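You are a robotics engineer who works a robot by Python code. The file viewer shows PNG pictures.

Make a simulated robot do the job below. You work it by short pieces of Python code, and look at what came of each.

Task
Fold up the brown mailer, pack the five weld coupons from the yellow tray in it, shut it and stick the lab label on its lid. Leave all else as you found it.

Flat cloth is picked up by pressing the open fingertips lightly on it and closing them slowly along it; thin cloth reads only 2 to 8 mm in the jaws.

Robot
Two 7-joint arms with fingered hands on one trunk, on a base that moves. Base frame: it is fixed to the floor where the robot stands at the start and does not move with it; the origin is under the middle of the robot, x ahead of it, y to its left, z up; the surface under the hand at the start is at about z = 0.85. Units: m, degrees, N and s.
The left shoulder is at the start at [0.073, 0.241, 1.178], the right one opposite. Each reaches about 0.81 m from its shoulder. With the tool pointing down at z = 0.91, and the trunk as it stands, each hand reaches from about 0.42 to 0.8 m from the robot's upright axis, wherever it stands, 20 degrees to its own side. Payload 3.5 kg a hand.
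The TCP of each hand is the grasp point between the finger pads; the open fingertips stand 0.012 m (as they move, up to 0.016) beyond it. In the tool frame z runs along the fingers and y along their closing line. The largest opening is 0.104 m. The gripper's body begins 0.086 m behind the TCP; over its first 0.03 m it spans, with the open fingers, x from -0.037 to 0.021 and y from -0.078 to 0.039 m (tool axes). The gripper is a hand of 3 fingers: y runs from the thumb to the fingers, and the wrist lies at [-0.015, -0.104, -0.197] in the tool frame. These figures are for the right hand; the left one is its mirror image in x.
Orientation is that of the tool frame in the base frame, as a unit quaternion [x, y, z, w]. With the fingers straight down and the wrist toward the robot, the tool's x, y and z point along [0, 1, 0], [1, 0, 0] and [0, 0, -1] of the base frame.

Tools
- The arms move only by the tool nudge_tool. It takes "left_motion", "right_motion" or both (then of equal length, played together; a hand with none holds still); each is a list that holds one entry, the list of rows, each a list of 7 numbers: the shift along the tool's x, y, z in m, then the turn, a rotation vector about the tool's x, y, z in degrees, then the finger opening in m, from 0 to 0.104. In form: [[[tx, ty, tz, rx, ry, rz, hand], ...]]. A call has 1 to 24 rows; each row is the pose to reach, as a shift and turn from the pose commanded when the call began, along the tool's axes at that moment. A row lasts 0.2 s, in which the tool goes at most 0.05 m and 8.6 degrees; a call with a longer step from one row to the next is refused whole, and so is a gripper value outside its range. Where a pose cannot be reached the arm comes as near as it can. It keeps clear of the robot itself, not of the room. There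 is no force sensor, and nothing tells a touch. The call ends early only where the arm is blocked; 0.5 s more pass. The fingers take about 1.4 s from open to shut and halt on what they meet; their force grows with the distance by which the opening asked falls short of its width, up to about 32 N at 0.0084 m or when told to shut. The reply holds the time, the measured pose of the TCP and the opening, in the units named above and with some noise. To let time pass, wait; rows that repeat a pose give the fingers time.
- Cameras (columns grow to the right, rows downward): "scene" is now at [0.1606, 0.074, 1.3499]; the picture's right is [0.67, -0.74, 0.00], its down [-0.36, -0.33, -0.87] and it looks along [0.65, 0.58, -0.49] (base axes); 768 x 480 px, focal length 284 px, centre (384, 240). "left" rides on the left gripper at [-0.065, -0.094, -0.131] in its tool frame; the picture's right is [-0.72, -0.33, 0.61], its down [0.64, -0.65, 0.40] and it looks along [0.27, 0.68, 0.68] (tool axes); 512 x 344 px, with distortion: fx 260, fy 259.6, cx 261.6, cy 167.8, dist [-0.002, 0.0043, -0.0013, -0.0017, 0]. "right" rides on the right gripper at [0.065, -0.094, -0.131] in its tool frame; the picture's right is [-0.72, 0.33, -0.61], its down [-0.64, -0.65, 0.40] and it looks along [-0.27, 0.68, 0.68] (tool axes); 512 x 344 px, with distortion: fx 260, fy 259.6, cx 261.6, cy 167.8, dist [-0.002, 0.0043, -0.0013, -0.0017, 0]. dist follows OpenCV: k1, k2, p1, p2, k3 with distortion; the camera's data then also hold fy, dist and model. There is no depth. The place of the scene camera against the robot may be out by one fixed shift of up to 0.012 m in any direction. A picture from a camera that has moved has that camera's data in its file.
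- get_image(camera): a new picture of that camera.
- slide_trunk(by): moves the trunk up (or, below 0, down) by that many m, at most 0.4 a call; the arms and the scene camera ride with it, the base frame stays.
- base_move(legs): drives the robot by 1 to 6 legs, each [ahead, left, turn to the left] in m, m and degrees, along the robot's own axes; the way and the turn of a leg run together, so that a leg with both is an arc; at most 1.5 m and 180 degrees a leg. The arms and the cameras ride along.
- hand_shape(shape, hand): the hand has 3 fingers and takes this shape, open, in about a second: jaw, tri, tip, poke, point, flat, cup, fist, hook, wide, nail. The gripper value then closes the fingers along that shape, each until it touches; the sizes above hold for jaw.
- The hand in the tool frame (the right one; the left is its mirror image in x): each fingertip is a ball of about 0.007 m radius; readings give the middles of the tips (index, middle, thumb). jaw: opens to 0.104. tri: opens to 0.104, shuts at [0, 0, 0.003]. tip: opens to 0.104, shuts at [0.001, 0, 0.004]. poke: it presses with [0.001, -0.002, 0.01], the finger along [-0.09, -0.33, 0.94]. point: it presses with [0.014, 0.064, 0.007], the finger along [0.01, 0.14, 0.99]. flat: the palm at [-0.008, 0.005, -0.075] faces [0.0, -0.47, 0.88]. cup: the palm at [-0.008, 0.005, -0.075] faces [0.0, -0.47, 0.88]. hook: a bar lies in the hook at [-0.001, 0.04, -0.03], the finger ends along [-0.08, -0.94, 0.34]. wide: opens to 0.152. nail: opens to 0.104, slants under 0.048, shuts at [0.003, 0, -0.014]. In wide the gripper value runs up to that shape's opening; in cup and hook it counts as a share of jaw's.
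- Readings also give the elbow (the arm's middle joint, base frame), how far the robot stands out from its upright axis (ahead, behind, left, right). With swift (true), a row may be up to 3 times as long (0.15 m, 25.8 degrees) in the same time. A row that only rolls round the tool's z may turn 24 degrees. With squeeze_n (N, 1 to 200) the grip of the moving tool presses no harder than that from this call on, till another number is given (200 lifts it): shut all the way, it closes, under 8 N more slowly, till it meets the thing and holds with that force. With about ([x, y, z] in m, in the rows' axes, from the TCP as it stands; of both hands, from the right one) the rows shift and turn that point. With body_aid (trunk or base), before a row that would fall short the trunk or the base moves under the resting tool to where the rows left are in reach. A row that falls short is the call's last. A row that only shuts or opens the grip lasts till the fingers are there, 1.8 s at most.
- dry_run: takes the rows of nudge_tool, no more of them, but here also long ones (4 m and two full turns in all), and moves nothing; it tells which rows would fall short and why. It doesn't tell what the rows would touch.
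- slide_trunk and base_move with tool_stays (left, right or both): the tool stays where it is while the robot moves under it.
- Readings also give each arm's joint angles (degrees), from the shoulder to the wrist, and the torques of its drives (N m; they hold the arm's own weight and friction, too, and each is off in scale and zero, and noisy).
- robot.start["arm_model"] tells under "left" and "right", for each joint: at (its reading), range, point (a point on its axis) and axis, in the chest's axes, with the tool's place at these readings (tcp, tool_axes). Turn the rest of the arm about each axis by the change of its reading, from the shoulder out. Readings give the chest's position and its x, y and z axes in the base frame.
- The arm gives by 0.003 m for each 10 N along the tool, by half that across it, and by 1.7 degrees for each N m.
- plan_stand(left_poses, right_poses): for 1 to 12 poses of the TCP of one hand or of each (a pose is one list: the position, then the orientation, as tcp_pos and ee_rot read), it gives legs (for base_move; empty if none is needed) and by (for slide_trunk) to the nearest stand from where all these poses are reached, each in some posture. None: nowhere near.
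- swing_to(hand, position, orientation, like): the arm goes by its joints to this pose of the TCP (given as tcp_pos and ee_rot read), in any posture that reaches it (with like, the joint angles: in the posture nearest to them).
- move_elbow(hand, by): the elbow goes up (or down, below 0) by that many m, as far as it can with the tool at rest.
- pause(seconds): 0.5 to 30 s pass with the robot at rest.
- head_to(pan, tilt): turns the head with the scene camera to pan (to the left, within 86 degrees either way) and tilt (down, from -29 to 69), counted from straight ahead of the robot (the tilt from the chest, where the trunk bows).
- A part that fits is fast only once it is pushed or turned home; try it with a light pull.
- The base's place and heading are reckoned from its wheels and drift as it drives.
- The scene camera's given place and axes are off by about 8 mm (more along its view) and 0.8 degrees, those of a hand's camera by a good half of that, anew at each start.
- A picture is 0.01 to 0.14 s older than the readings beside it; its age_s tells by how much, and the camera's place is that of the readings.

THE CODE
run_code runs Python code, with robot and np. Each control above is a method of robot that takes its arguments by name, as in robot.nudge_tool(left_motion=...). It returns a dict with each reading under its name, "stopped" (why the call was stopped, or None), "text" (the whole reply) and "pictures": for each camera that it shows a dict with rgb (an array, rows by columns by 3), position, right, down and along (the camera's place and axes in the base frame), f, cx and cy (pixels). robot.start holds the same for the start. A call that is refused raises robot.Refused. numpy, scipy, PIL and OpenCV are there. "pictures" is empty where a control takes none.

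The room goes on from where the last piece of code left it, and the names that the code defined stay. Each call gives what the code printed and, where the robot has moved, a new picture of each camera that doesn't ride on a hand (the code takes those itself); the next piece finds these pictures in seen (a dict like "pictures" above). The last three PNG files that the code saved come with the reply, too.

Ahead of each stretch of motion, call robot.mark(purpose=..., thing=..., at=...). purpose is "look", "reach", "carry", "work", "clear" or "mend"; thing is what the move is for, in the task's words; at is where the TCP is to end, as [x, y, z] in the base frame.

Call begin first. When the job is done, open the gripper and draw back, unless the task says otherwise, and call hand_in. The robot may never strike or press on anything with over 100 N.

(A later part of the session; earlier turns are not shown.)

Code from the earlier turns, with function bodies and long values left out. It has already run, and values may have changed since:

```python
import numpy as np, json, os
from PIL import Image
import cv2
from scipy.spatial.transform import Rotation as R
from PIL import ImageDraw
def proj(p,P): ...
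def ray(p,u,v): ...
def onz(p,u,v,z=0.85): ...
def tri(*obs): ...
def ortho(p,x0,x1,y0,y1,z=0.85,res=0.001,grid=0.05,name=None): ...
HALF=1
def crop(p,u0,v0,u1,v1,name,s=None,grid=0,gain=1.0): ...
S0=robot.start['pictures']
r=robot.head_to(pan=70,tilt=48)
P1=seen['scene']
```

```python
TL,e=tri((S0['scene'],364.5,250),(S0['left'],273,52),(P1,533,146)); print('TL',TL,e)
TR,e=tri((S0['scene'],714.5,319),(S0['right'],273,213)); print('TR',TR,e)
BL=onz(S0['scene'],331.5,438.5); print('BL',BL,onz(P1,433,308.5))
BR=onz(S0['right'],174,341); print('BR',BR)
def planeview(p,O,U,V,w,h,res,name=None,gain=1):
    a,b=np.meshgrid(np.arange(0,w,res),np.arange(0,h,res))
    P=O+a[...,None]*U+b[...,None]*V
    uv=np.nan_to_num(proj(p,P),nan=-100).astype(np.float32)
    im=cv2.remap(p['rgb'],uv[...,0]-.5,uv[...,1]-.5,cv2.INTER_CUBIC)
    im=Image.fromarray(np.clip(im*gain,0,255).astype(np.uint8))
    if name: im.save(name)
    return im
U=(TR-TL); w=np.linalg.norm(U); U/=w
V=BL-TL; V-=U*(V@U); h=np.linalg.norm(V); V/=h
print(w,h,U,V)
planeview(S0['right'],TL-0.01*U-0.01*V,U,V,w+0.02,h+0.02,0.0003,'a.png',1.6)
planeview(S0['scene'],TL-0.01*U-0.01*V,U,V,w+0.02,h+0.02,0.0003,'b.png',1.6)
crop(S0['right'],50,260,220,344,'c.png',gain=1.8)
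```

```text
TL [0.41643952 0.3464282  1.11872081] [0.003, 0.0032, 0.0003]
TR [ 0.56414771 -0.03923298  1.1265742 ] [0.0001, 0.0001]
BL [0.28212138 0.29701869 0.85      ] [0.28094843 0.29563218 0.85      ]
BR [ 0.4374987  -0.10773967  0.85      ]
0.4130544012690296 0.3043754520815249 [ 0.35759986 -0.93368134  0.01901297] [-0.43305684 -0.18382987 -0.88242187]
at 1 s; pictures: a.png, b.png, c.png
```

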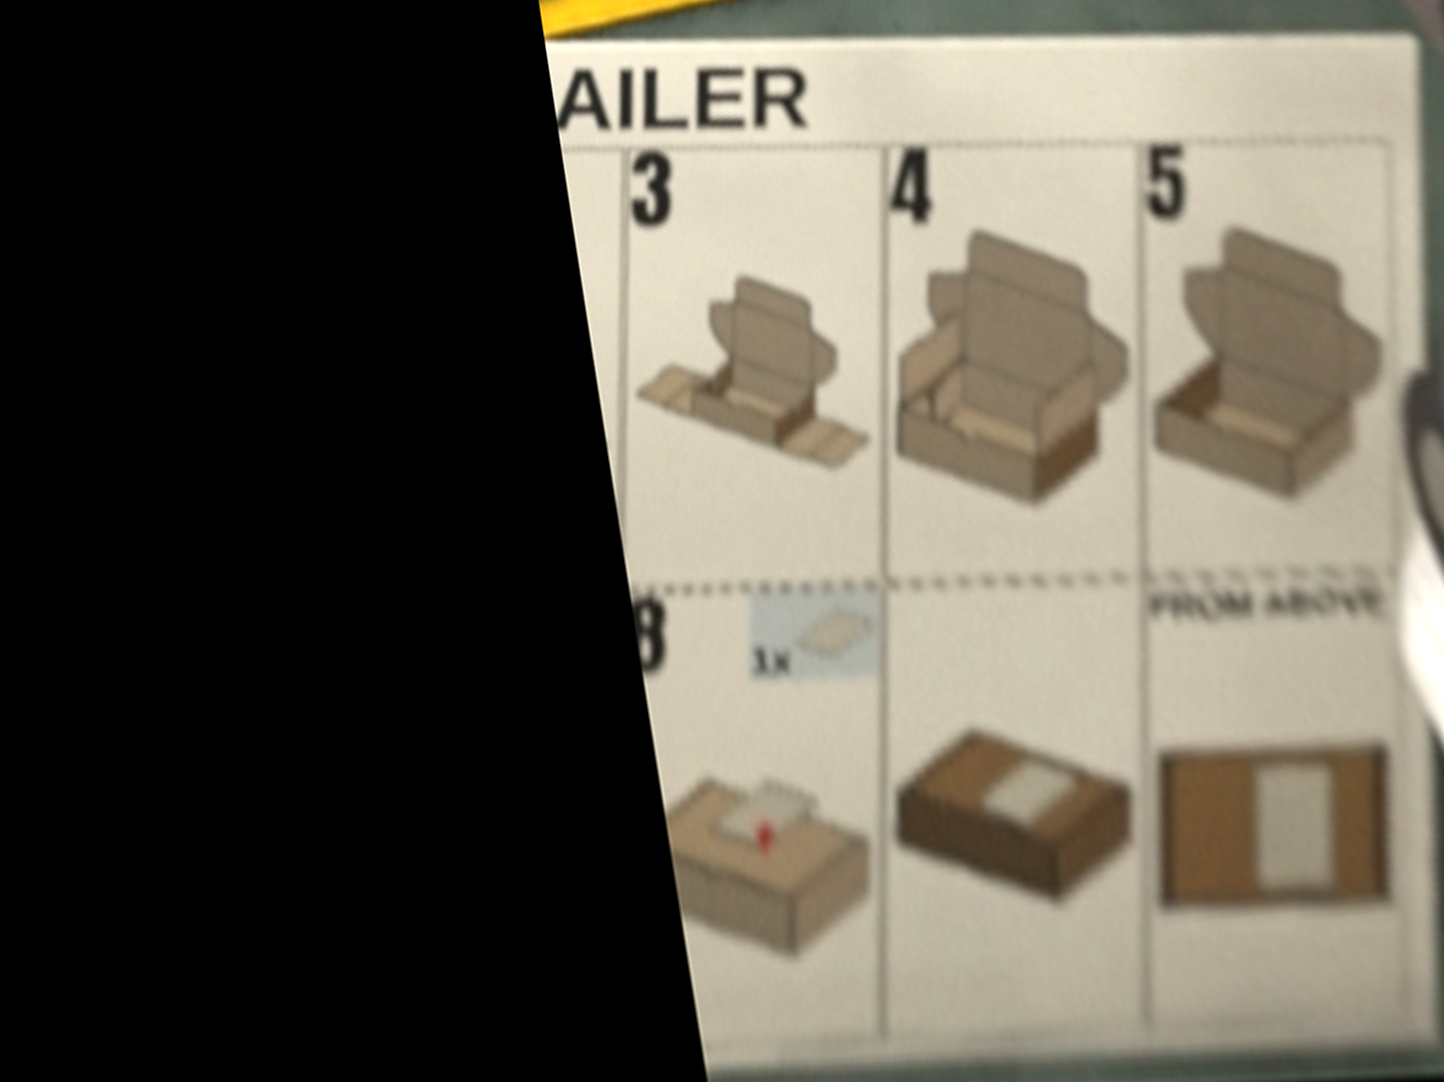

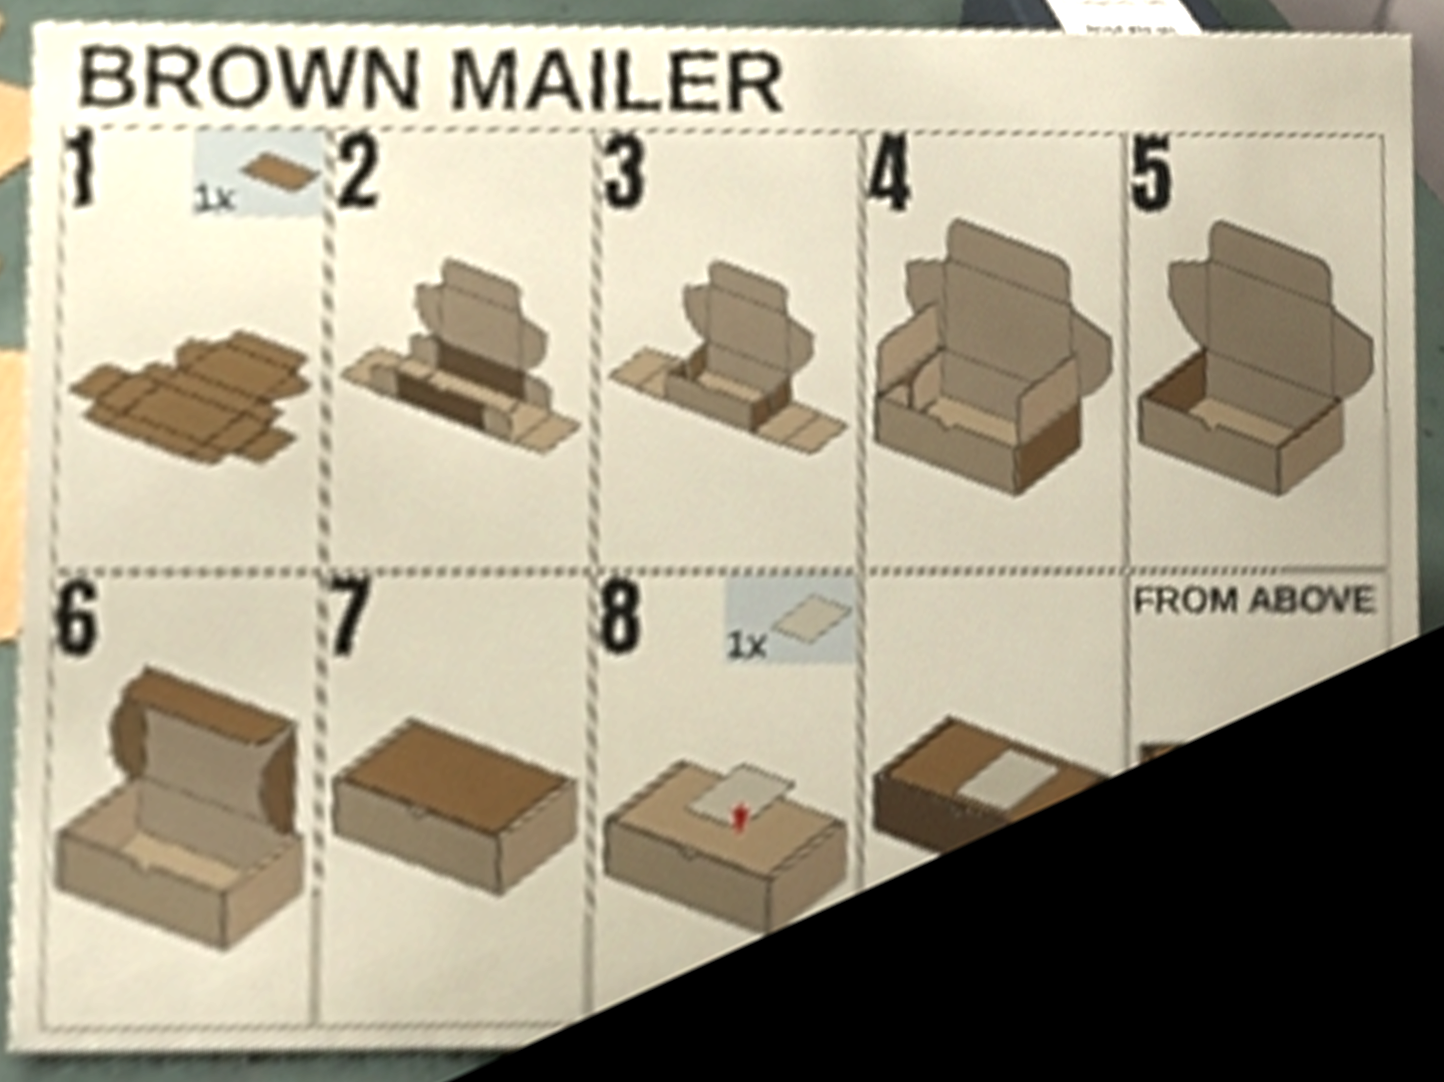

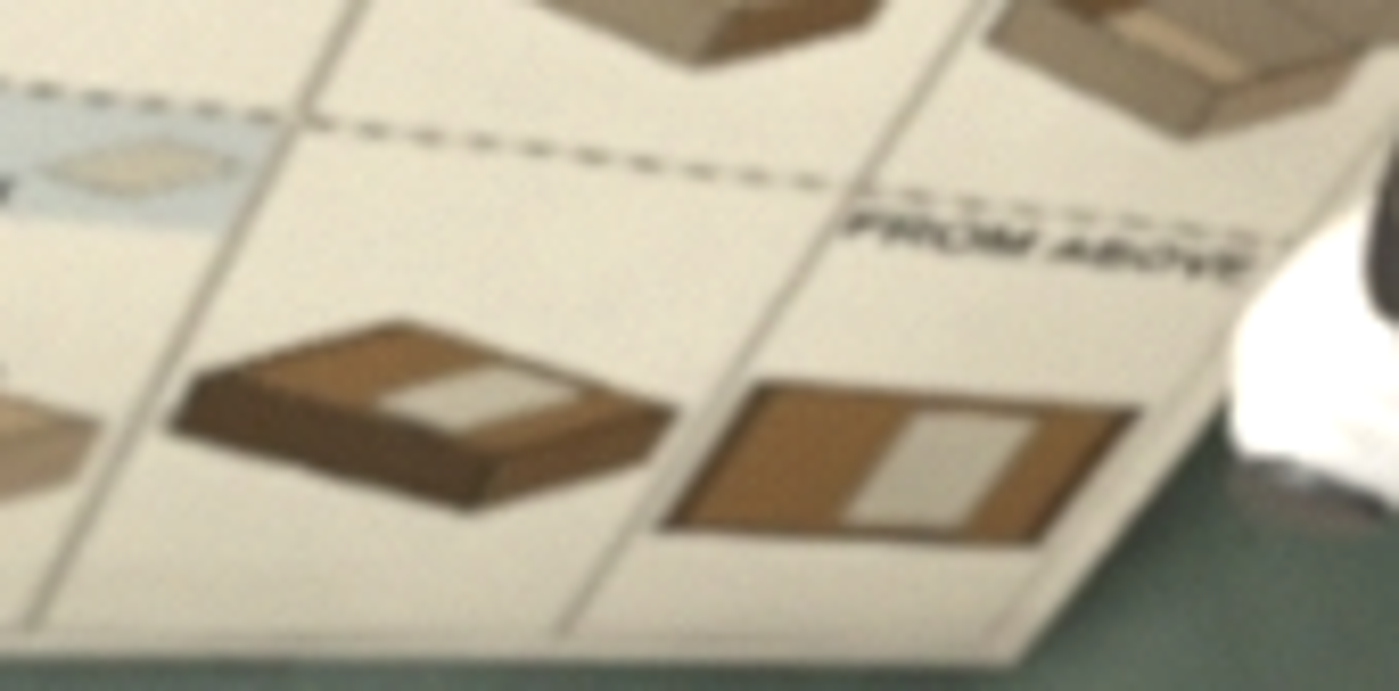

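```python
robot.mark(purpose="reach",thing="brown mailer",at=[0.26,0.66,1.227])
r=robot.base_move(legs=[[-0.092,0.492,20.3]])
print(r['text'])
r=robot.head_to(pan=0,tilt=42)
```

```text
clock: 4.4
left_tcp_pos: [0.004, 0.9712, 1.0762]
left_ee_rot: [0.573, 0.82, -0.001, -0.001]
left_gripper_width: 0.1037
left_shape: jaw
left_fingertips: [[-0.0059, 0.0584, 0.0027], [0.0115, 0.059, 0.0035], [-0.0004, -0.0591, 0.0022]]
left_joint angles: [-4.0, 65.2, 54.7, 135.9, 80.6, -103.0, 25.1]
left_joint torques: [2.74, 10.24, 3.75, -0.3, -0.36, 0.5, 0.09]
left_elbow: [-0.2927, 0.9762, 1.0719]
right_tcp_pos: [0.2593, 0.647, 1.2265]
right_ee_rot: [0.574, 0.819, 0.0, 0.0]
right_gripper_width: 0.1039
right_shape: jaw
right_fingertips: [[0.006, 0.0576, 0.0032], [-0.0113, 0.0591, 0.0043], [0.0001, -0.0588, 0.0015]]
right_joint angles: [121.3, 4.8, -68.4, 87.2, -106.0, 109.0, -103.0]
right_joint torques: [8.9, 1.63, 5.27, -1.89, -0.44, -0.46, 0.11]
right_elbow: [0.2365, 0.3566, 1.3059]
trunk travel left (down, up): [-0.275, 0.479]
robot x, y, heading: [-0.1733, 0.464, 20.0]
stands out: [0.548, 0.24, 0.593, 0.307]
chest position: [-0.1248, 0.4787, 1.1809]
chest axes: [[0.9291, 0.3388, -0.1486], [-0.3424, 0.9395, 0.0009], [0.1399, 0.05, 0.9889]]
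head pan, tilt: [70.0, 48.0]
at 6 s; pictures: scene
```

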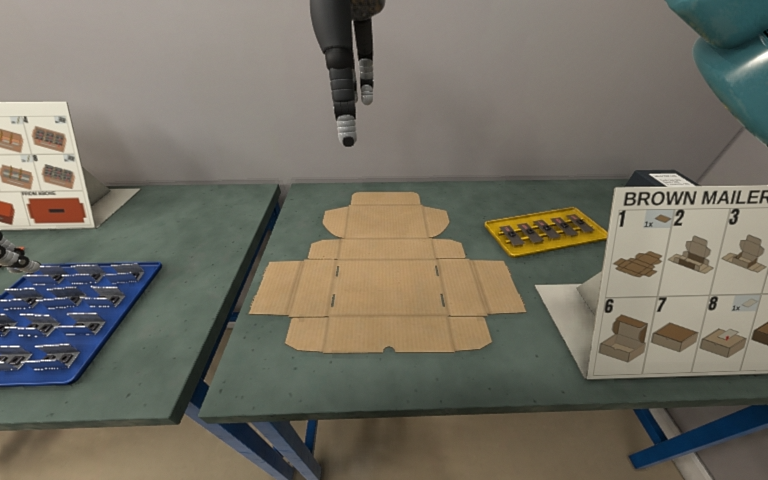

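```python
def shot(c,n=1):
    ps=[robot.get_image(camera=c) for i in range(n)]
    global LAST
    LAST=ps[-1]
    p=dict(ps[-1]['pictures'][c])
    p['rgb']=np.mean([q['pictures'][c]['rgb'].astype(float) for q in ps],0).round().astype(np.uint8)
    return p
# work frame W: rotated by TH, origin at O (z stays the base z)
TH=np.radians(20.3); WO=np.array([0.351,0.661,0])
def setW(o,th):
    global WO,TH,WR
    WO=np.array([o[0],o[1],0.]);TH=th;WR=R.from_euler('z',th).as_matrix()
setW(WO,TH)
def toW(P): return (np.asarray(P,float)-WO)@WR
def toB(P): return np.asarray(P,float)@WR.T+WO
def camW(p):
    q=dict(p); q['position']=toW(p['position'])
    for k in('right','down','along'): q[k]=np.asarray(p[k])@WR
    return q
P2=shot('scene',6); P2w=camW(P2)
print({a:b for a,b in P2w.items() if a!='rgb'})
ortho(P2w,-0.26,0.42,-0.45,0.35,res=0.0006,name='a.png',grid=0.05)
crop(P2,240,180,540,360,'b.png',grid=0)
PR2=shot('right',4)
crop(PR2,0,0,512,344,'c.png')
```

```text
{'position': array([-0.38354757, -0.0052604 ,  1.3267    ]), 'right': array([-0.00611181, -0.99999004,  0.        ]), 'down': array([-0.66882149,  0.00409219, -0.7434    ]), 'along': array([ 0.74341436, -0.00449621, -0.6689    ]), 'f': 283.9, 'cx': 384.0, 'cy': 240.0, 'age_s': 0.027}
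at 6 s; pictures: a.png, b.png, c.png
```

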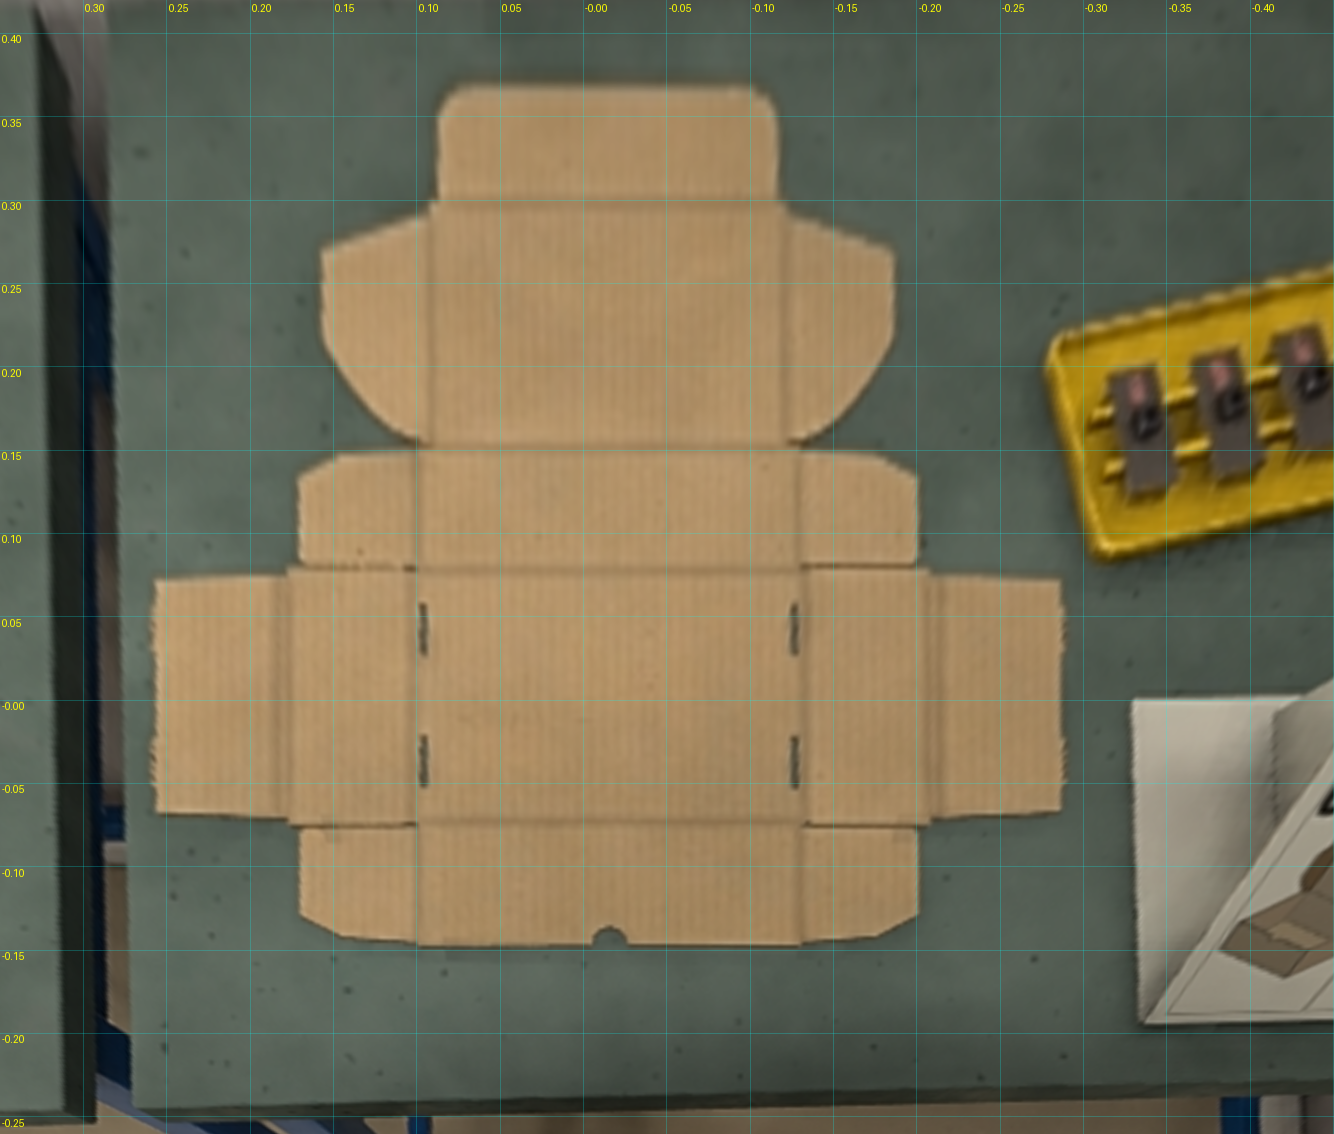

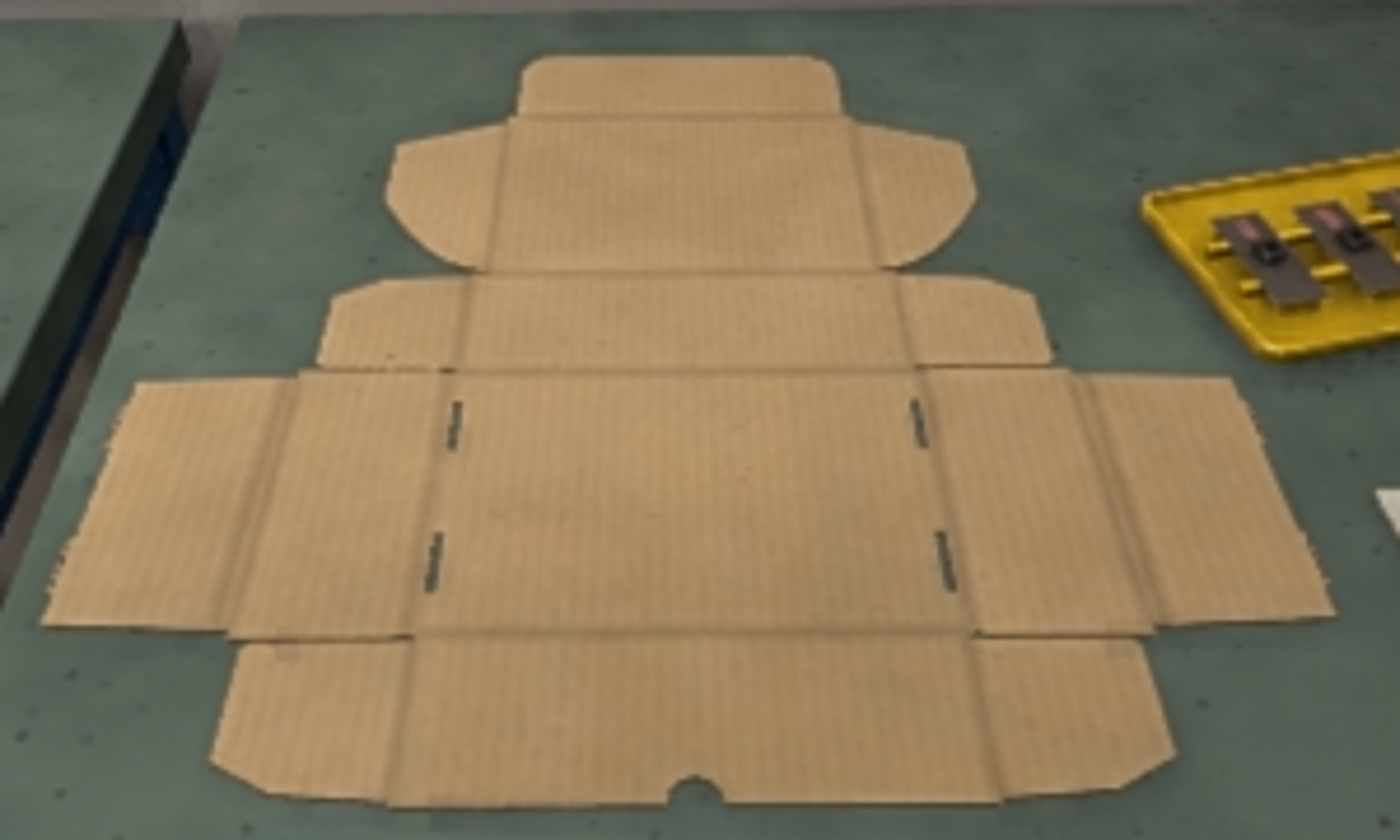

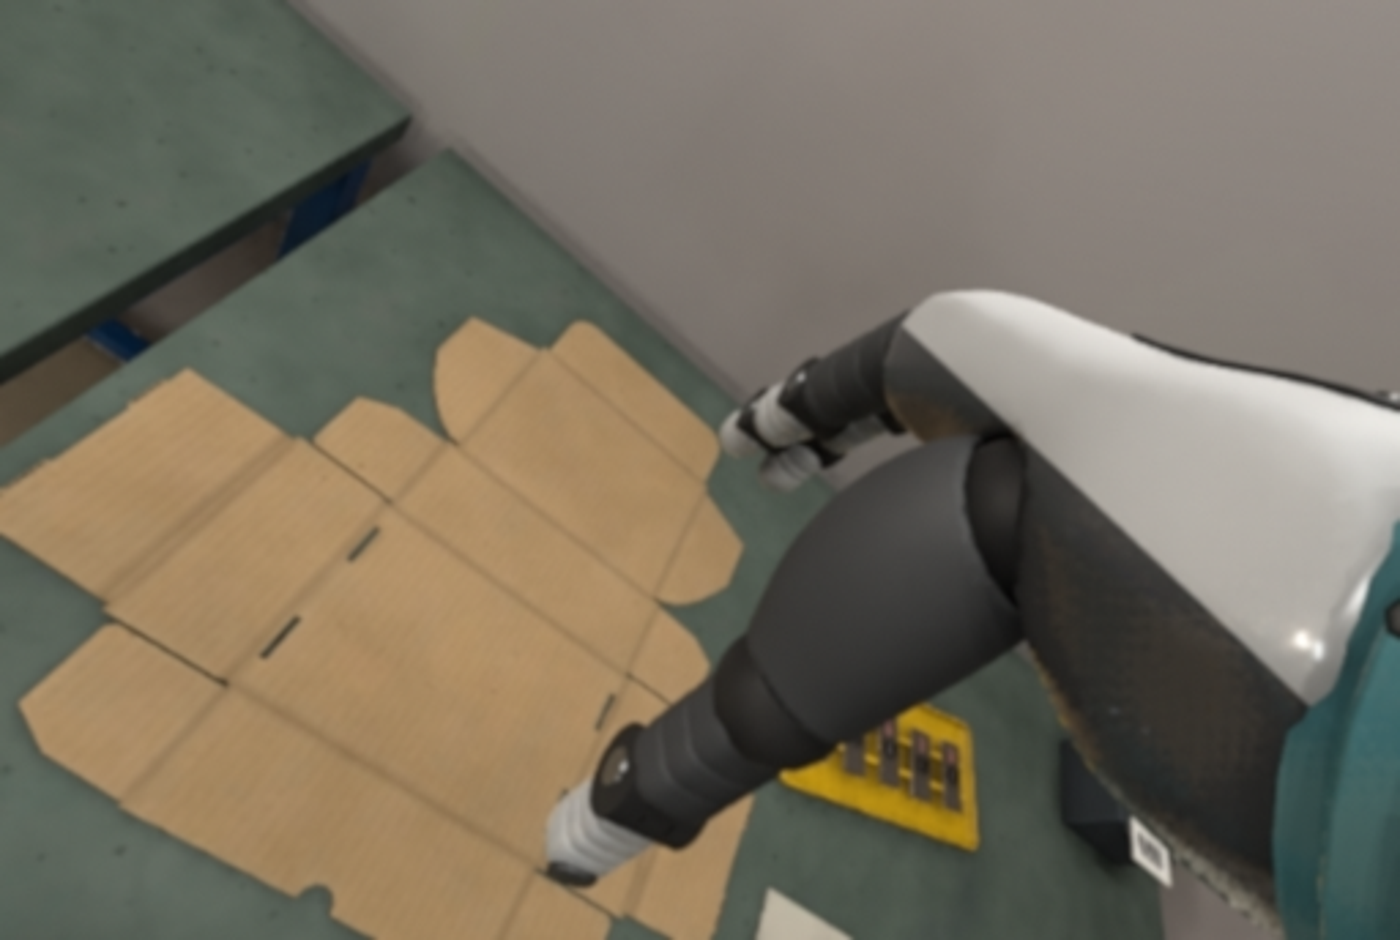

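```python
import time,datetime
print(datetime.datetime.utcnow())
print(LAST['text'])
AM=robot.start['arm_model']
def rotm(a,t):
    a=np.asarray(a)/np.linalg.norm(a); K=np.array([[0,-a[2],a[1]],[a[2],0,-a[0]],[-a[1],a[0],0]])
    return np.eye(3)+np.sin(t)*K+(1-np.cos(t))*K@K
def fk(h,q):
    m=AM[h]; Rm=np.eye(3); t=np.zeros(3); pts=[];axs=[]
    for i in range(7):
        p=np.array(m['point'][i]); a=np.array(m['axis'][i])
        pts.append(Rm@p+t); axs.append(Rm@a/np.linalg.norm(a))
        Ri=rotm(a,np.radians(q[i]-m['at'][i])); ti=p-Ri@p
        t=Rm@ti+t; Rm=Rm@Ri
    T=np.array(m['tool_axes']).T; u,_,v=np.linalg.svd(T); T=u@v
    return Rm@np.array(m['tcp'])+t, Rm@T, np.array(pts), np.array(axs)
def chest(r): 
    C=np.array(r['chest axes']).T; u,_,v=np.linalg.svd(C)
    return np.array(r['chest position']),u@v
cp,cR=chest(LAST)
for h in('left','right'):
    p,Rm,pts,ax=fk(h,LAST[h+'_joint angles'])
    print(h,cR@p+cp,LAST[h+'_tcp_pos'],R.from_matrix(cR@Rm).as_quat())
    print(np.round((pts-p)@Rm,3)[4:],np.round(ax@Rm,3)[4:])
    print(np.round(np.linalg.norm(np.diff(pts,axis=0),axis=1),3))
    p,Rm,pts,ax=fk(h,np.zeros(7)); print(np.round(pts,3),np.round(ax,2),p)
ortho(camW(PR2),-0.26,0.42,-0.45,0.35,res=0.0006,name='a.png',grid=0.05)
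```

```text
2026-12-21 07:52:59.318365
taken
Traceback (most recent call last):
  File "code8", line 21, in <module>
    cp,cR=chest(LAST)
          ~~~~~^^^^^^
  File "code8", line 19, in chest
    C=np.array(r['chest axes']).T; u,_,v=np.linalg.svd(C)
               ~^^^^^^^^^^^^^^
KeyError: 'chest axes'
at 6 s; pictures: none, as the robot has not moved
```

```python
print(LAST.keys())
ST=r
cp,cR=chest(ST)
for h in('left','right'):
    p,Rm,pts,ax=fk(h,ST[h+'_joint angles'])
    print(h,cR@p+cp,ST[h+'_tcp_pos'],R.from_matrix(cR@Rm).as_quat(),ST[h+'_ee_rot'])
    print(np.round((pts-p)@Rm,3)[4:],np.round(ax@Rm,3)[4:])
    print(np.round(np.linalg.norm(np.diff(pts,axis=0),axis=1),3))
    p,Rm,pts,ax=fk(h,np.zeros(7)); print(np.round(pts,3),np.round(ax,2),p)
print(ST['text'])
print({k:type(v) for k,v in ST.items()}, ST['right_tcp_pos'])
ortho(camW(PR2),-0.26,0.42,-0.45,0.35,res=0.0006,name='a.png',grid=0.05)
```

```text
dict_keys(['stopped', 'text', 'taken', 'pictures'])
left [0.0030376  0.97275716 1.07637102] [0.0034, 0.973, 1.0769] [ 5.74042441e-01  8.18825271e-01  1.58789595e-04 -6.53939616e-04] [0.573, 0.82, -0.001, -0.001]
[[ 0.093 -0.212 -0.063]
 [ 0.015 -0.104 -0.197]
 [ 0.015 -0.071 -0.153]] [[ 0.413 -0.569  0.711]
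 [-0.906 -0.339  0.255]
 [ 0.    -0.602 -0.799]]
[0.067 0.09  0.213 0.094 0.189 0.055]
[[ 0.02   0.174  0.   ]
 [ 0.02   0.24   0.   ]
 [ 0.02   0.24  -0.09 ]
 [ 0.049  0.241 -0.302]
 [ 0.02   0.241 -0.391]
 [ 0.02   0.241 -0.58 ]
 [ 0.02   0.241 -0.635]] [[ 0. -1.  0.]
 [ 1.  0.  0.]
 [-0.  0.  1.]
 [-0. -1.  0.]
 [-0. -0.  1.]
 [-0. -1.  0.]
 [ 0.  0.  1.]] [-0.01523825  0.22545065 -0.80041709]
right [0.258246   0.65083362 1.22632031] [0.2582, 0.65, 1.2269] [ 5.73254106e-01  8.19377596e-01 -2.66098166e-04 -1.20824552e-04] [0.574, 0.819, 0.0, 0.0]
[[-0.19  -0.099 -0.124]
 [-0.015 -0.104 -0.197]
 [-0.015 -0.071 -0.153]] [[ 0.921 -0.026 -0.388]
 [ 0.225 -0.778  0.586]
 [-0.     0.602  0.799]]
[0.067 0.09  0.213 0.094 0.189 0.055]
[[ 0.02  -0.174  0.   ]
 [ 0.02  -0.24   0.   ]
 [ 0.02  -0.24  -0.09 ]
 [ 0.049 -0.24  -0.302]
 [ 0.02  -0.24  -0.391]
 [ 0.02  -0.24  -0.58 ]
 [ 0.02  -0.24  -0.635]] [[ 0. -1.  0.]
 [-1.  0.  0.]
 [-0.  0. -1.]
 [ 0. -1. -0.]
 [-0. -0. -1.]
 [-0. -1.  0.]
 [-0. -0. -1.]] [-0.01537943 -0.22532549 -0.80040804]
clock: 6.2
left_tcp_pos: [0.0034, 0.973, 1.0769]
left_ee_rot: [0.573, 0.82, -0.001, -0.001]
left_gripper_width: 0.1037
left_shape: jaw
left_fingertips: [[-0.0059, 0.0584, 0.0027], [0.0115, 0.059, 0.0035], [-0.0004, -0.0591, 0.0022]]
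left_joint angles: [-4.0, 65.2, 54.7, 136.0, 80.6, -103.0, 25.1]
left_joint torques: [3.04, 9.81, 3.55, -0.26, -0.29, 0.54, 0.06]
left_elbow: [-0.291, 0.9776, 1.074]
right_tcp_pos: [0.2582, 0.65, 1.2269]
right_ee_rot: [0.574, 0.819, 0.0, 0.0]
right_gripper_width: 0.1039
right_shape: jaw
right_fingertips: [[0.006, 0.0576, 0.0032], [-0.0113, 0.0591, 0.0043], [0.0001, -0.0588, 0.0015]]
right_joint angles: [121.3, 4.8, -68.4, 87.2, -106.0, 109.0, -103.0]
right_joint torques: [8.99, 1.55, 4.65, -1.95, -0.42, -0.32, 0.05]
right_elbow: [0.2365, 0.3566, 1.3059]
trunk travel left (down, up): [-0.275, 0.479]
robot x, y, heading: [-0.1785, 0.4641, 20.3]
stands out: [0.548, 0.24, 0.594, 0.306]
chest position: [-0.125, 0.4804, 1.1811]
chest axes: [[0.9291, 0.3389, -0.1482], [-0.3427, 0.9394, 0.0], [0.1393, 0.0508, 0.989]]
head pan, tilt: [-0.1, 42.0]
{'stopped': <class 'NoneType'>, 'text': <class 'str'>, 'clock': <class 'float'>, 'left_tcp_pos': <class 'list'>, 'left_ee_rot': <class 'list'>, 'left_gripper_width': <class 'float'>, 'left_shape': <class 'str'>, 'left_fingertips': <class 'list'>, 'left_joint angles': <class 'list'>, 'left_joint torques': <class 'list'>, 'left_elbow': <class 'list'>, 'right_tcp_pos': <class 'list'>, 'right_ee_rot': <class 'list'>, 'right_gripper_width': <class 'float'>, 'right_shape': <class 'str'>, 'right_fingertips': <class 'list'>, 'right_joint angles': <class 'list'>, 'right_joint torques': <class 'list'>, 'right_elbow': <class 'list'>, 'trunk travel left (down, up)': <class 'list'>, 'robot x, y, heading': <class 'list'>, 'stands out': <class 'list'>, 'chest position': <class 'list'>, 'chest axes': <class 'list'>, 'head pan, tilt': <class 'list'>, 'pictures': <class 'dict'>} [0.2582, 0.65, 1.2269]
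at 6 s; pictures: a.png
```

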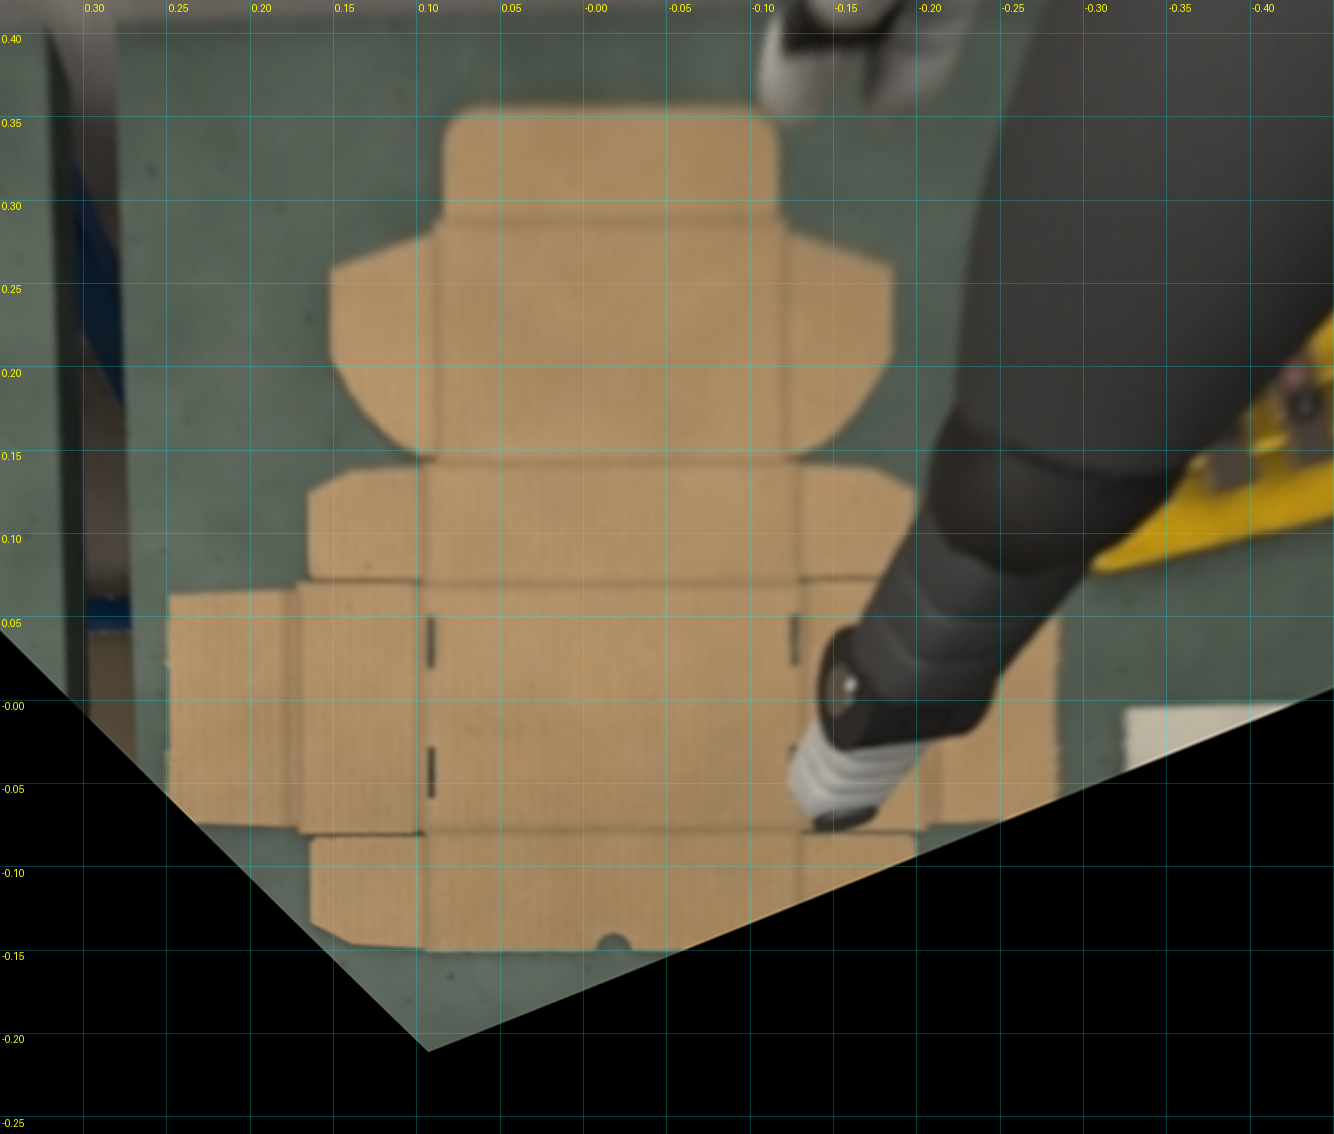

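```python
ZT=0.85
setW(toB([-0.003,-0.017,0]),TH)   # W origin at the base panel's middle
def toWh(P): return toW(P)-[0,0,ZT]
def toBh(P): return toB(np.asarray(P,float)+[0,0,ZT])
def camW(p):
    q=dict(p); q['position']=toWh(p['position'])
    for k in('right','down','along'): q[k]=np.asarray(p[k])@WR
    return q
R0=np.array([[0,1,0],[1,0,0],[0,0,-1.]]).T
def Rx(a): return rotm([1,0,0],np.radians(a))
def Ry(a): return rotm([0,1,0],np.radians(a))
def Rz(a): return rotm([0,0,1],np.radians(a))
def ori(yaw=0,pitch=0,roll=0):
    # yaw: heading of tool y; pitch>0: fingers' side tilts up (wrist lower); roll>0: tips swing to tool +x
    return Rz(yaw)@Rx(roll)@Ry(-pitch)@R0
def meas(h,r=None):
    r=r or ST
    return toWh(r[h+'_tcp_pos']), WR.T@R.from_quat(r[h+'_ee_rot']).as_matrix(), r[h+'_gripper_width']
def tips(h,r=None):
    r=r or ST; p,Rm,g=meas(h,r); return p+np.array(r[h+'_fingertips'])@Rm.T
CMD={h:meas(h) for h in('left','right')}
CMD={h:(CMD[h][0],CMD[h][1],0.104) for h in CMD}
def P_(p,Rm,g): return (np.array(p,float),np.array(Rm,float),float(g))
def ang(Ra,Rb): return np.degrees(np.linalg.norm(R.from_matrix(Ra.T@Rb).as_rotvec()))
def lerp(a,b,s):
    rv=R.from_matrix(a[1].T@b[1]).as_rotvec()
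    return (a[0]+(b[0]-a[0])*s, a[1]@R.from_rotvec(rv*s).as_matrix(), a[2]+(b[2]-a[2])*s)
def seg(a,b,v=0.04,w=7.5,n=None):
    n=n or max(1,int(np.ceil(max(np.linalg.norm(b[0]-a[0])/v,ang(a[1],b[1])/w)-1e-6)))
    return [lerp(a,b,(i+1)/n) for i in range(n)]
def path(a,wps,v=0.04,w=7.5,smooth=1):
    out=[]; c=a
    for b in wps: out+=seg(c,b,v,w); c=b
    for k in range(smooth):
        ps=[a]+out
        out=[((ps[i-1][0]+2*ps[i][0]+ps[i+1][0])/4,ps[i][1],ps[i][2]) for i in range(1,len(ps)-1)]+[out[-1]]
    return out
def stretch(a,L,n):
    ps=[a]+L; m=len(L)
    return [lerp(ps[min(int(t),m-1)],ps[min(int(t),m-1)+1],t-min(int(t),m-1)) for t in np.arange(1,n+1)*m/n]
def rows(c,L):
    return [[*map(float,c[1].T@(p-c[0])),*map(float,np.degrees(R.from_matrix(c[1].T@Rm).as_rotvec())),float(np.clip(g,0,GMAX))] for p,Rm,g in L]
GMAX=0.104
def dry(left=None,right=None,frm=None):
    kw={}
    n=max(len(x) for x in(left,right) if x)
    for h,L in(('left',left),('right',right)):
        if L:
            L=L+[L[-1]]*(n-len(L))
            if n>24: L=[L[int(round(i))] for i in np.linspace(0,n-1,24)]
            kw[h+'_motion']=[rows(CMD[h],L)]
    r=robot.dry_run(**kw); print(r['text'][:900]); return r
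def report(hs=('left','right')):
    for h in hs:
        p,Rm,g=meas(h); c=CMD[h]
        print(h,'tcp',np.round(p,4),'err mm',np.round((p-c[0])*1000,1),'rot',np.round(np.degrees(R.from_matrix(Rm@c[1].T).as_rotvec()),1),'g',g,'q',ST[h+'_joint angles'])
        print('   tips tool',ST[h+'_fingertips'],'\n   tips W',np.round(tips(h),4).tolist(),'tq',ST[h+'_joint torques'],'elb',np.round(toWh(ST[h+'_elbow']),2))
def sync(h):
    p,Rm,g=meas(h); CMD[h]=(p,Rm,CMD[h][2])
def play(left=None,right=None,quiet=False,**kw):
    global ST
    n=max(len(x) for x in(left,right) if x)
    LL={h:L+[L[-1]]*(n-len(L)) for h,L in(('left',left),('right',right)) if L}
    k=int(np.ceil(n/24)); sz=int(np.ceil(n/k))
    for i in range(0,n,sz):
        a={h+'_motion':[rows(CMD[h],L[i:i+sz])] for h,L in LL.items()}
        ST=robot.nudge_tool(**a,**kw)
        for h,L in LL.items(): CMD[h]=L[i:i+sz][-1]
        extra=[l for l in ST['text'].split('\n') if l.split(':')[0] not in ST]
        if extra: print('TEXT',extra)
        if ST['stopped']:
            print('STOPPED',ST['stopped'],'in chunk from row',i); report(LL.keys()); return False
    if not quiet: report(LL.keys())
    return True
def mark(purpose,thing,p): robot.mark(purpose=purpose,thing=thing,at=[float(x) for x in np.round(toBh(p),3)])
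def shape(h,s):
    global ST
    ST=robot.hand_shape(shape=s,hand=h); c=CMD[h]; CMD[h]=(c[0],c[1],0.152 if s=='wide' else 0.104)
    if ST['stopped']: print('STOPPED',ST['stopped'])
def head(pan,tilt):
    global ST
    ST=robot.head_to(pan=pan,tilt=tilt)
print(CMD, ori(0,20,0), ori(0,0,20))
L=path(CMD['left'],[P_([-0.03,0.12,0.13],ori(-70),0.03),P_([0.0,0.05,0.04],ori(-90),0.0)])
Rr=path(CMD['right'],[P_([-0.14,-0.06,0.05],ori(0,15),0.04)])
print(len(L),len(Rr))
dry(left=L); dry(right=Rr);dry(left=L,right=Rr)
```

```text
{'left': (array([-0.21476627,  0.43021618,  0.2269    ]), array([[ 3.32025364e-03,  9.99990617e-01, -2.78231091e-03],
       [ 9.99994366e-01, -3.31886691e-03,  5.02877988e-04],
       [ 4.93639150e-04, -2.78396492e-03, -9.99996003e-01]]), 0.104), 'right': (array([-0.08785239,  0.03887885,  0.3769    ]), array([[ 0.00610419,  0.99998137,  0.        ],
       [ 0.99998137, -0.00610419,  0.        ],
       [ 0.        ,  0.        , -1.        ]]), 0.104)} [[ 0.          0.93969262  0.34202014]
 [ 1.          0.          0.        ]
 [ 0.          0.34202014 -0.93969262]] [[ 0.          1.          0.        ]
 [ 0.93969262  0.          0.34202014]
 [ 0.34202014  0.         -0.93969262]]
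13 9
left hand would fall short: row 11, 12, 13 (row 11: joint 1, 2 at its end (1 is at the shoulder); short by 0.008 m and 1.0 degrees; another posture of the arm reaches the last pose; with body_aid the robot looks for a place from which the rows are in reach)
left fingertips at the last pose, as now bent (base frame): [[0.351, 0.633, 0.887], [0.367, 0.638, 0.886], [0.316, 0.745, 0.888]]
every row is in reach
right fingertips at the last pose, as now bent (base frame): [[0.295, 0.564, 0.912], [0.303, 0.548, 0.911], [0.191, 0.519, 0.882]]
left hand would fall short: row 11, 12, 13 (row 11: joint 1, 2 at its end (1 is at the shoulder); short by 0.008 m and 1.0 degrees; another posture of the arm reaches the last pose; with body_aid the robot looks for a place from which the rows are in reach)
left fingertips at the last pose, as now bent (base frame): [[0.351, 0.633, 0.887], [0.367, 0.638, 0.886], [0.316, 0.745, 0.888]]
right fingertips at the last pose, as now bent (base frame): [[0.295, 0.564, 0.912], [0.303, 0.548, 0.911], [0.191, 0.519, 0.882]]
at 6 s; pictures: scene
```

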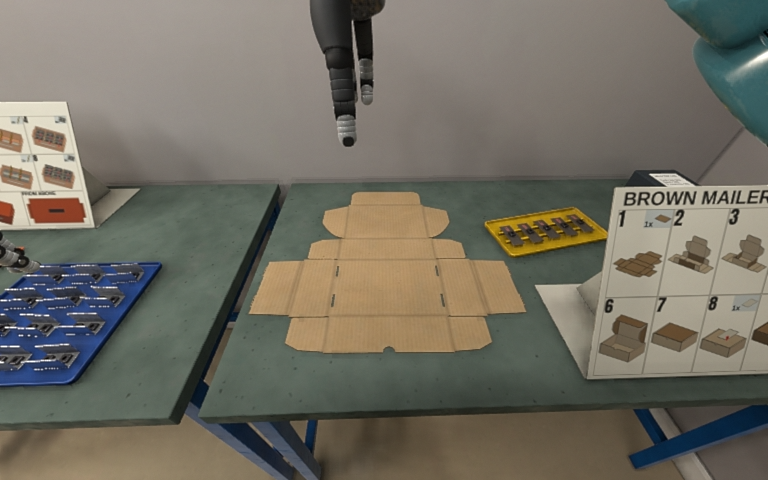

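```python
def chestW():
    cp,cR=chest(ST); return toWh(cp),WR.T@cR
def ik(h,pose,q0,it=60,center=0.0):
    cp,cR=chestW(); pt=cR.T@(pose[0]-cp); Rt=cR.T@pose[1]
    q=np.array(q0,float); rg=np.array(AM[h]['range'])
    for i in range(it):
        p,Rm,pts,ax=fk(h,q)
        e=np.r_[pt-p,0.3*R.from_matrix(Rt@Rm.T).as_rotvec()]
        if np.linalg.norm(e)<2e-4 and (center==0 or i>10): break
        J=np.vstack([np.cross(ax,p-pts).T,0.3*ax.T])
        Jp=J.T@np.linalg.inv(J@J.T+1e-4*np.eye(6))
        dq=Jp@e
        if center:
            x=(q-rg.mean(1))/(np.ptp(rg,axis=1)/2); dq+=-(np.eye(7)-Jp@J)@(center*x**5)
        m=np.abs(dq).max(); 
        if m>0.3: dq*=0.3/m
        q=np.clip(q+np.degrees(dq),rg[:,0],rg[:,1])
    p,Rm,pts,ax=fk(h,q); e=np.r_[pt-p,0.3*R.from_matrix(Rt@Rm.T).as_rotvec()]
    return q,np.linalg.norm(e),pts@cR.T+cp
def postures(h,pose,n=40,show=True):
    rg=np.array(AM[h]['range']); rs=np.random.RandomState(0); out=[]
    for i in range(n):
        q,e,pts=ik(h,pose,rs.uniform(rg[:,0]*.8,rg[:,1]*.8),center=0.1)
        if e<2e-3 and all(np.abs(q-o[0]).max()>25 for o in out): out.append((q,pts[3]))
    if show:
        for q,el in sorted(out,key=lambda o:(o[0][5]>0,o[1][2])): print('  ',np.round(q).astype(int),np.round(el,2))
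    return out
print(chestW())
q=ST['left_joint angles']
for ps in L:
    q,e,pts=ik('left',ps,q); print(np.round(q),round(e,4),np.round(pts[3],2))
postures('left',L[-1]);
print()
q=ST['right_joint angles']
for ps in Rr:
    q,e,pts=ik('right',ps,q)
print(np.round(q),round(e,4),np.round(pts[3],2))
postures('right',Rr[-1]);
```

```text
(array([-0.50609171,  0.01275863,  0.3311    ]), array([[ 9.88942618e-01,  4.51796766e-03,  1.48229845e-01],
       [-4.46727885e-03,  9.99989794e-01, -6.74891816e-04],
       [-1.48231381e-01,  5.24522809e-06,  9.88952707e-01]]))
[ -3.  69.  47. 136.  82. -95.  25.] 0.0 [-0.48  0.54  0.24]
[ -2.  75.  38. 136.  83. -86.  24.] 0.0001 [-0.47  0.55  0.27]
[ -2.  85.  28. 134.  85. -72.  24.] 0.0 [-0.46  0.55  0.31]
[ -5. 101.  21. 132.  90. -53.  22.] 0.0 [-0.44  0.55  0.39]
[-15. 114.  24. 128.  96. -40.  17.] 0.0 [-0.41  0.52  0.44]
[-25. 121.  30. 124. 102. -33.  10.] 0.0 [-0.37  0.5   0.45]
[-35. 128.  37. 118. 108. -30.   0.] 0.0 [-0.33  0.48  0.46]
[-43. 133.  44. 112. 115. -30. -10.] 0.0001 [-0.3   0.46  0.45]
[-52. 138.  51. 104. 121. -33. -21.] 0.0001 [-0.27  0.44  0.43]
[-60. 143.  57.  96. 126. -36. -31.] 0.0001 [-0.24  0.41  0.41]
[-66. 147.  61.  87. 129. -39. -41.] 0.0162 [-0.22  0.4   0.39]
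[-66. 147.  59.  80. 139. -40. -55.] 0.0904 [-0.22  0.4   0.38]
[-66. 147.  57.  73. 147. -41. -68.] 0.1618 [-0.22  0.4   0.38]
   [ 59   2 -25  66  55 -94 -58] [-0.23  0.25  0.16]
   [  58  -23   17   66   10 -109  -82] [-0.25  0.14  0.16]
   [ 69  15 -53  66  81 -78 -52] [-0.22  0.31  0.2 ]
   [ 100   19 -113   66  136  -48  -63] [-0.19  0.32  0.33]
   [  57   -3  -15   66 -134   99  118] [-0.24  0.23  0.15]
   [ 106   16 -124   66  -30   44  110] [-0.19  0.31  0.35]
   [ 114    8 -144   66    0   41   93] [-0.19  0.28  0.38]

[  89.   26. -109.  136. -161.  102.  -68.] 0.0 [-0.21 -0.34  0.27]
   [ 17   6 -44 136 -25 -97  34] [-0.42 -0.24  0.03]
   [ -1 -18 -30 136 -35 -81   7] [-0.51 -0.12  0.04]
   [  42   24  -66  136   -8 -106   66] [-0.32 -0.33  0.1 ]
   [  68   29  -90  136    8 -106   92] [-0.25 -0.35  0.19]
   [   7   -6  -36  136  149   89 -161] [-0.47 -0.18  0.03]
   [  30   18  -55  136  164  103 -129] [-0.37 -0.3   0.06]
   [  83   27 -104  136 -164  103  -74] [-0.22 -0.34  0.25]
at 6 s; pictures: none, as the robot has not moved
```

```python
mark("reach","front wall of the brown mailer",[-0.14,-0.06,0.05])
shape('right','nail'); report(['right'])
Rr=path(CMD['right'],[P_([-0.13,-0.05,0.07],ori(0,15),0.040)],v=0.035)
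Rr=[(p,Rm,0.040) for p,Rm,g in Rr]
play(right=Rr)
Pa=shot('right',4); crop(Pa,0,0,512,344,'a.png')
Pb=shot('scene',4); crop(Pb,300,200,520,400,'b.png')
Pc=shot('left',4); crop(Pc,0,0,512,344,'c.png',s=2)
```

```text
right tcp [-0.0878  0.0388  0.3769] err mm [ 0.1 -0.1  0. ] rot [0. 0. 0.] g 0.0982 q [121.3, 4.8, -68.4, 87.2, -106.0, 109.0, -103.0]
   tips tool [[0.0004, 0.058, 0.002], [-0.0088, -0.0025, -0.0429], [0.0001, -0.0588, 0.0015]] 
   tips W [[-0.0298, 0.0388, 0.3749], [-0.0903, 0.03, 0.4198], [-0.1466, 0.0392, 0.3754]] tq [9.21, 1.96, 4.79, -2.04, -0.37, -0.29, 0.04] elb [-0.21 -0.23  0.46]
right tcp [-0.1274 -0.0509  0.0699] err mm [ 2.6 -0.9 -0.1] rot [ 0.2  0.1 -0.2] g 0.041 q [101.1, 21.7, -114.1, 134.2, -151.3, 96.7, -60.7]
   tips tool [[0.0012, 0.0271, -0.0141], [-0.009, -0.0038, -0.0472], [0.0004, -0.0282, -0.0146]] 
   tips W [[-0.1049, -0.0498, 0.0905], [-0.1433, -0.0599, 0.1145], [-0.1584, -0.0504, 0.0768]] tq [8.55, 0.58, 4.54, 0.49, -0.61, 0.29, 0.02] elb [-0.2  -0.32  0.33]
at 10 s; pictures: scene, a.png, b.png, c.png
```

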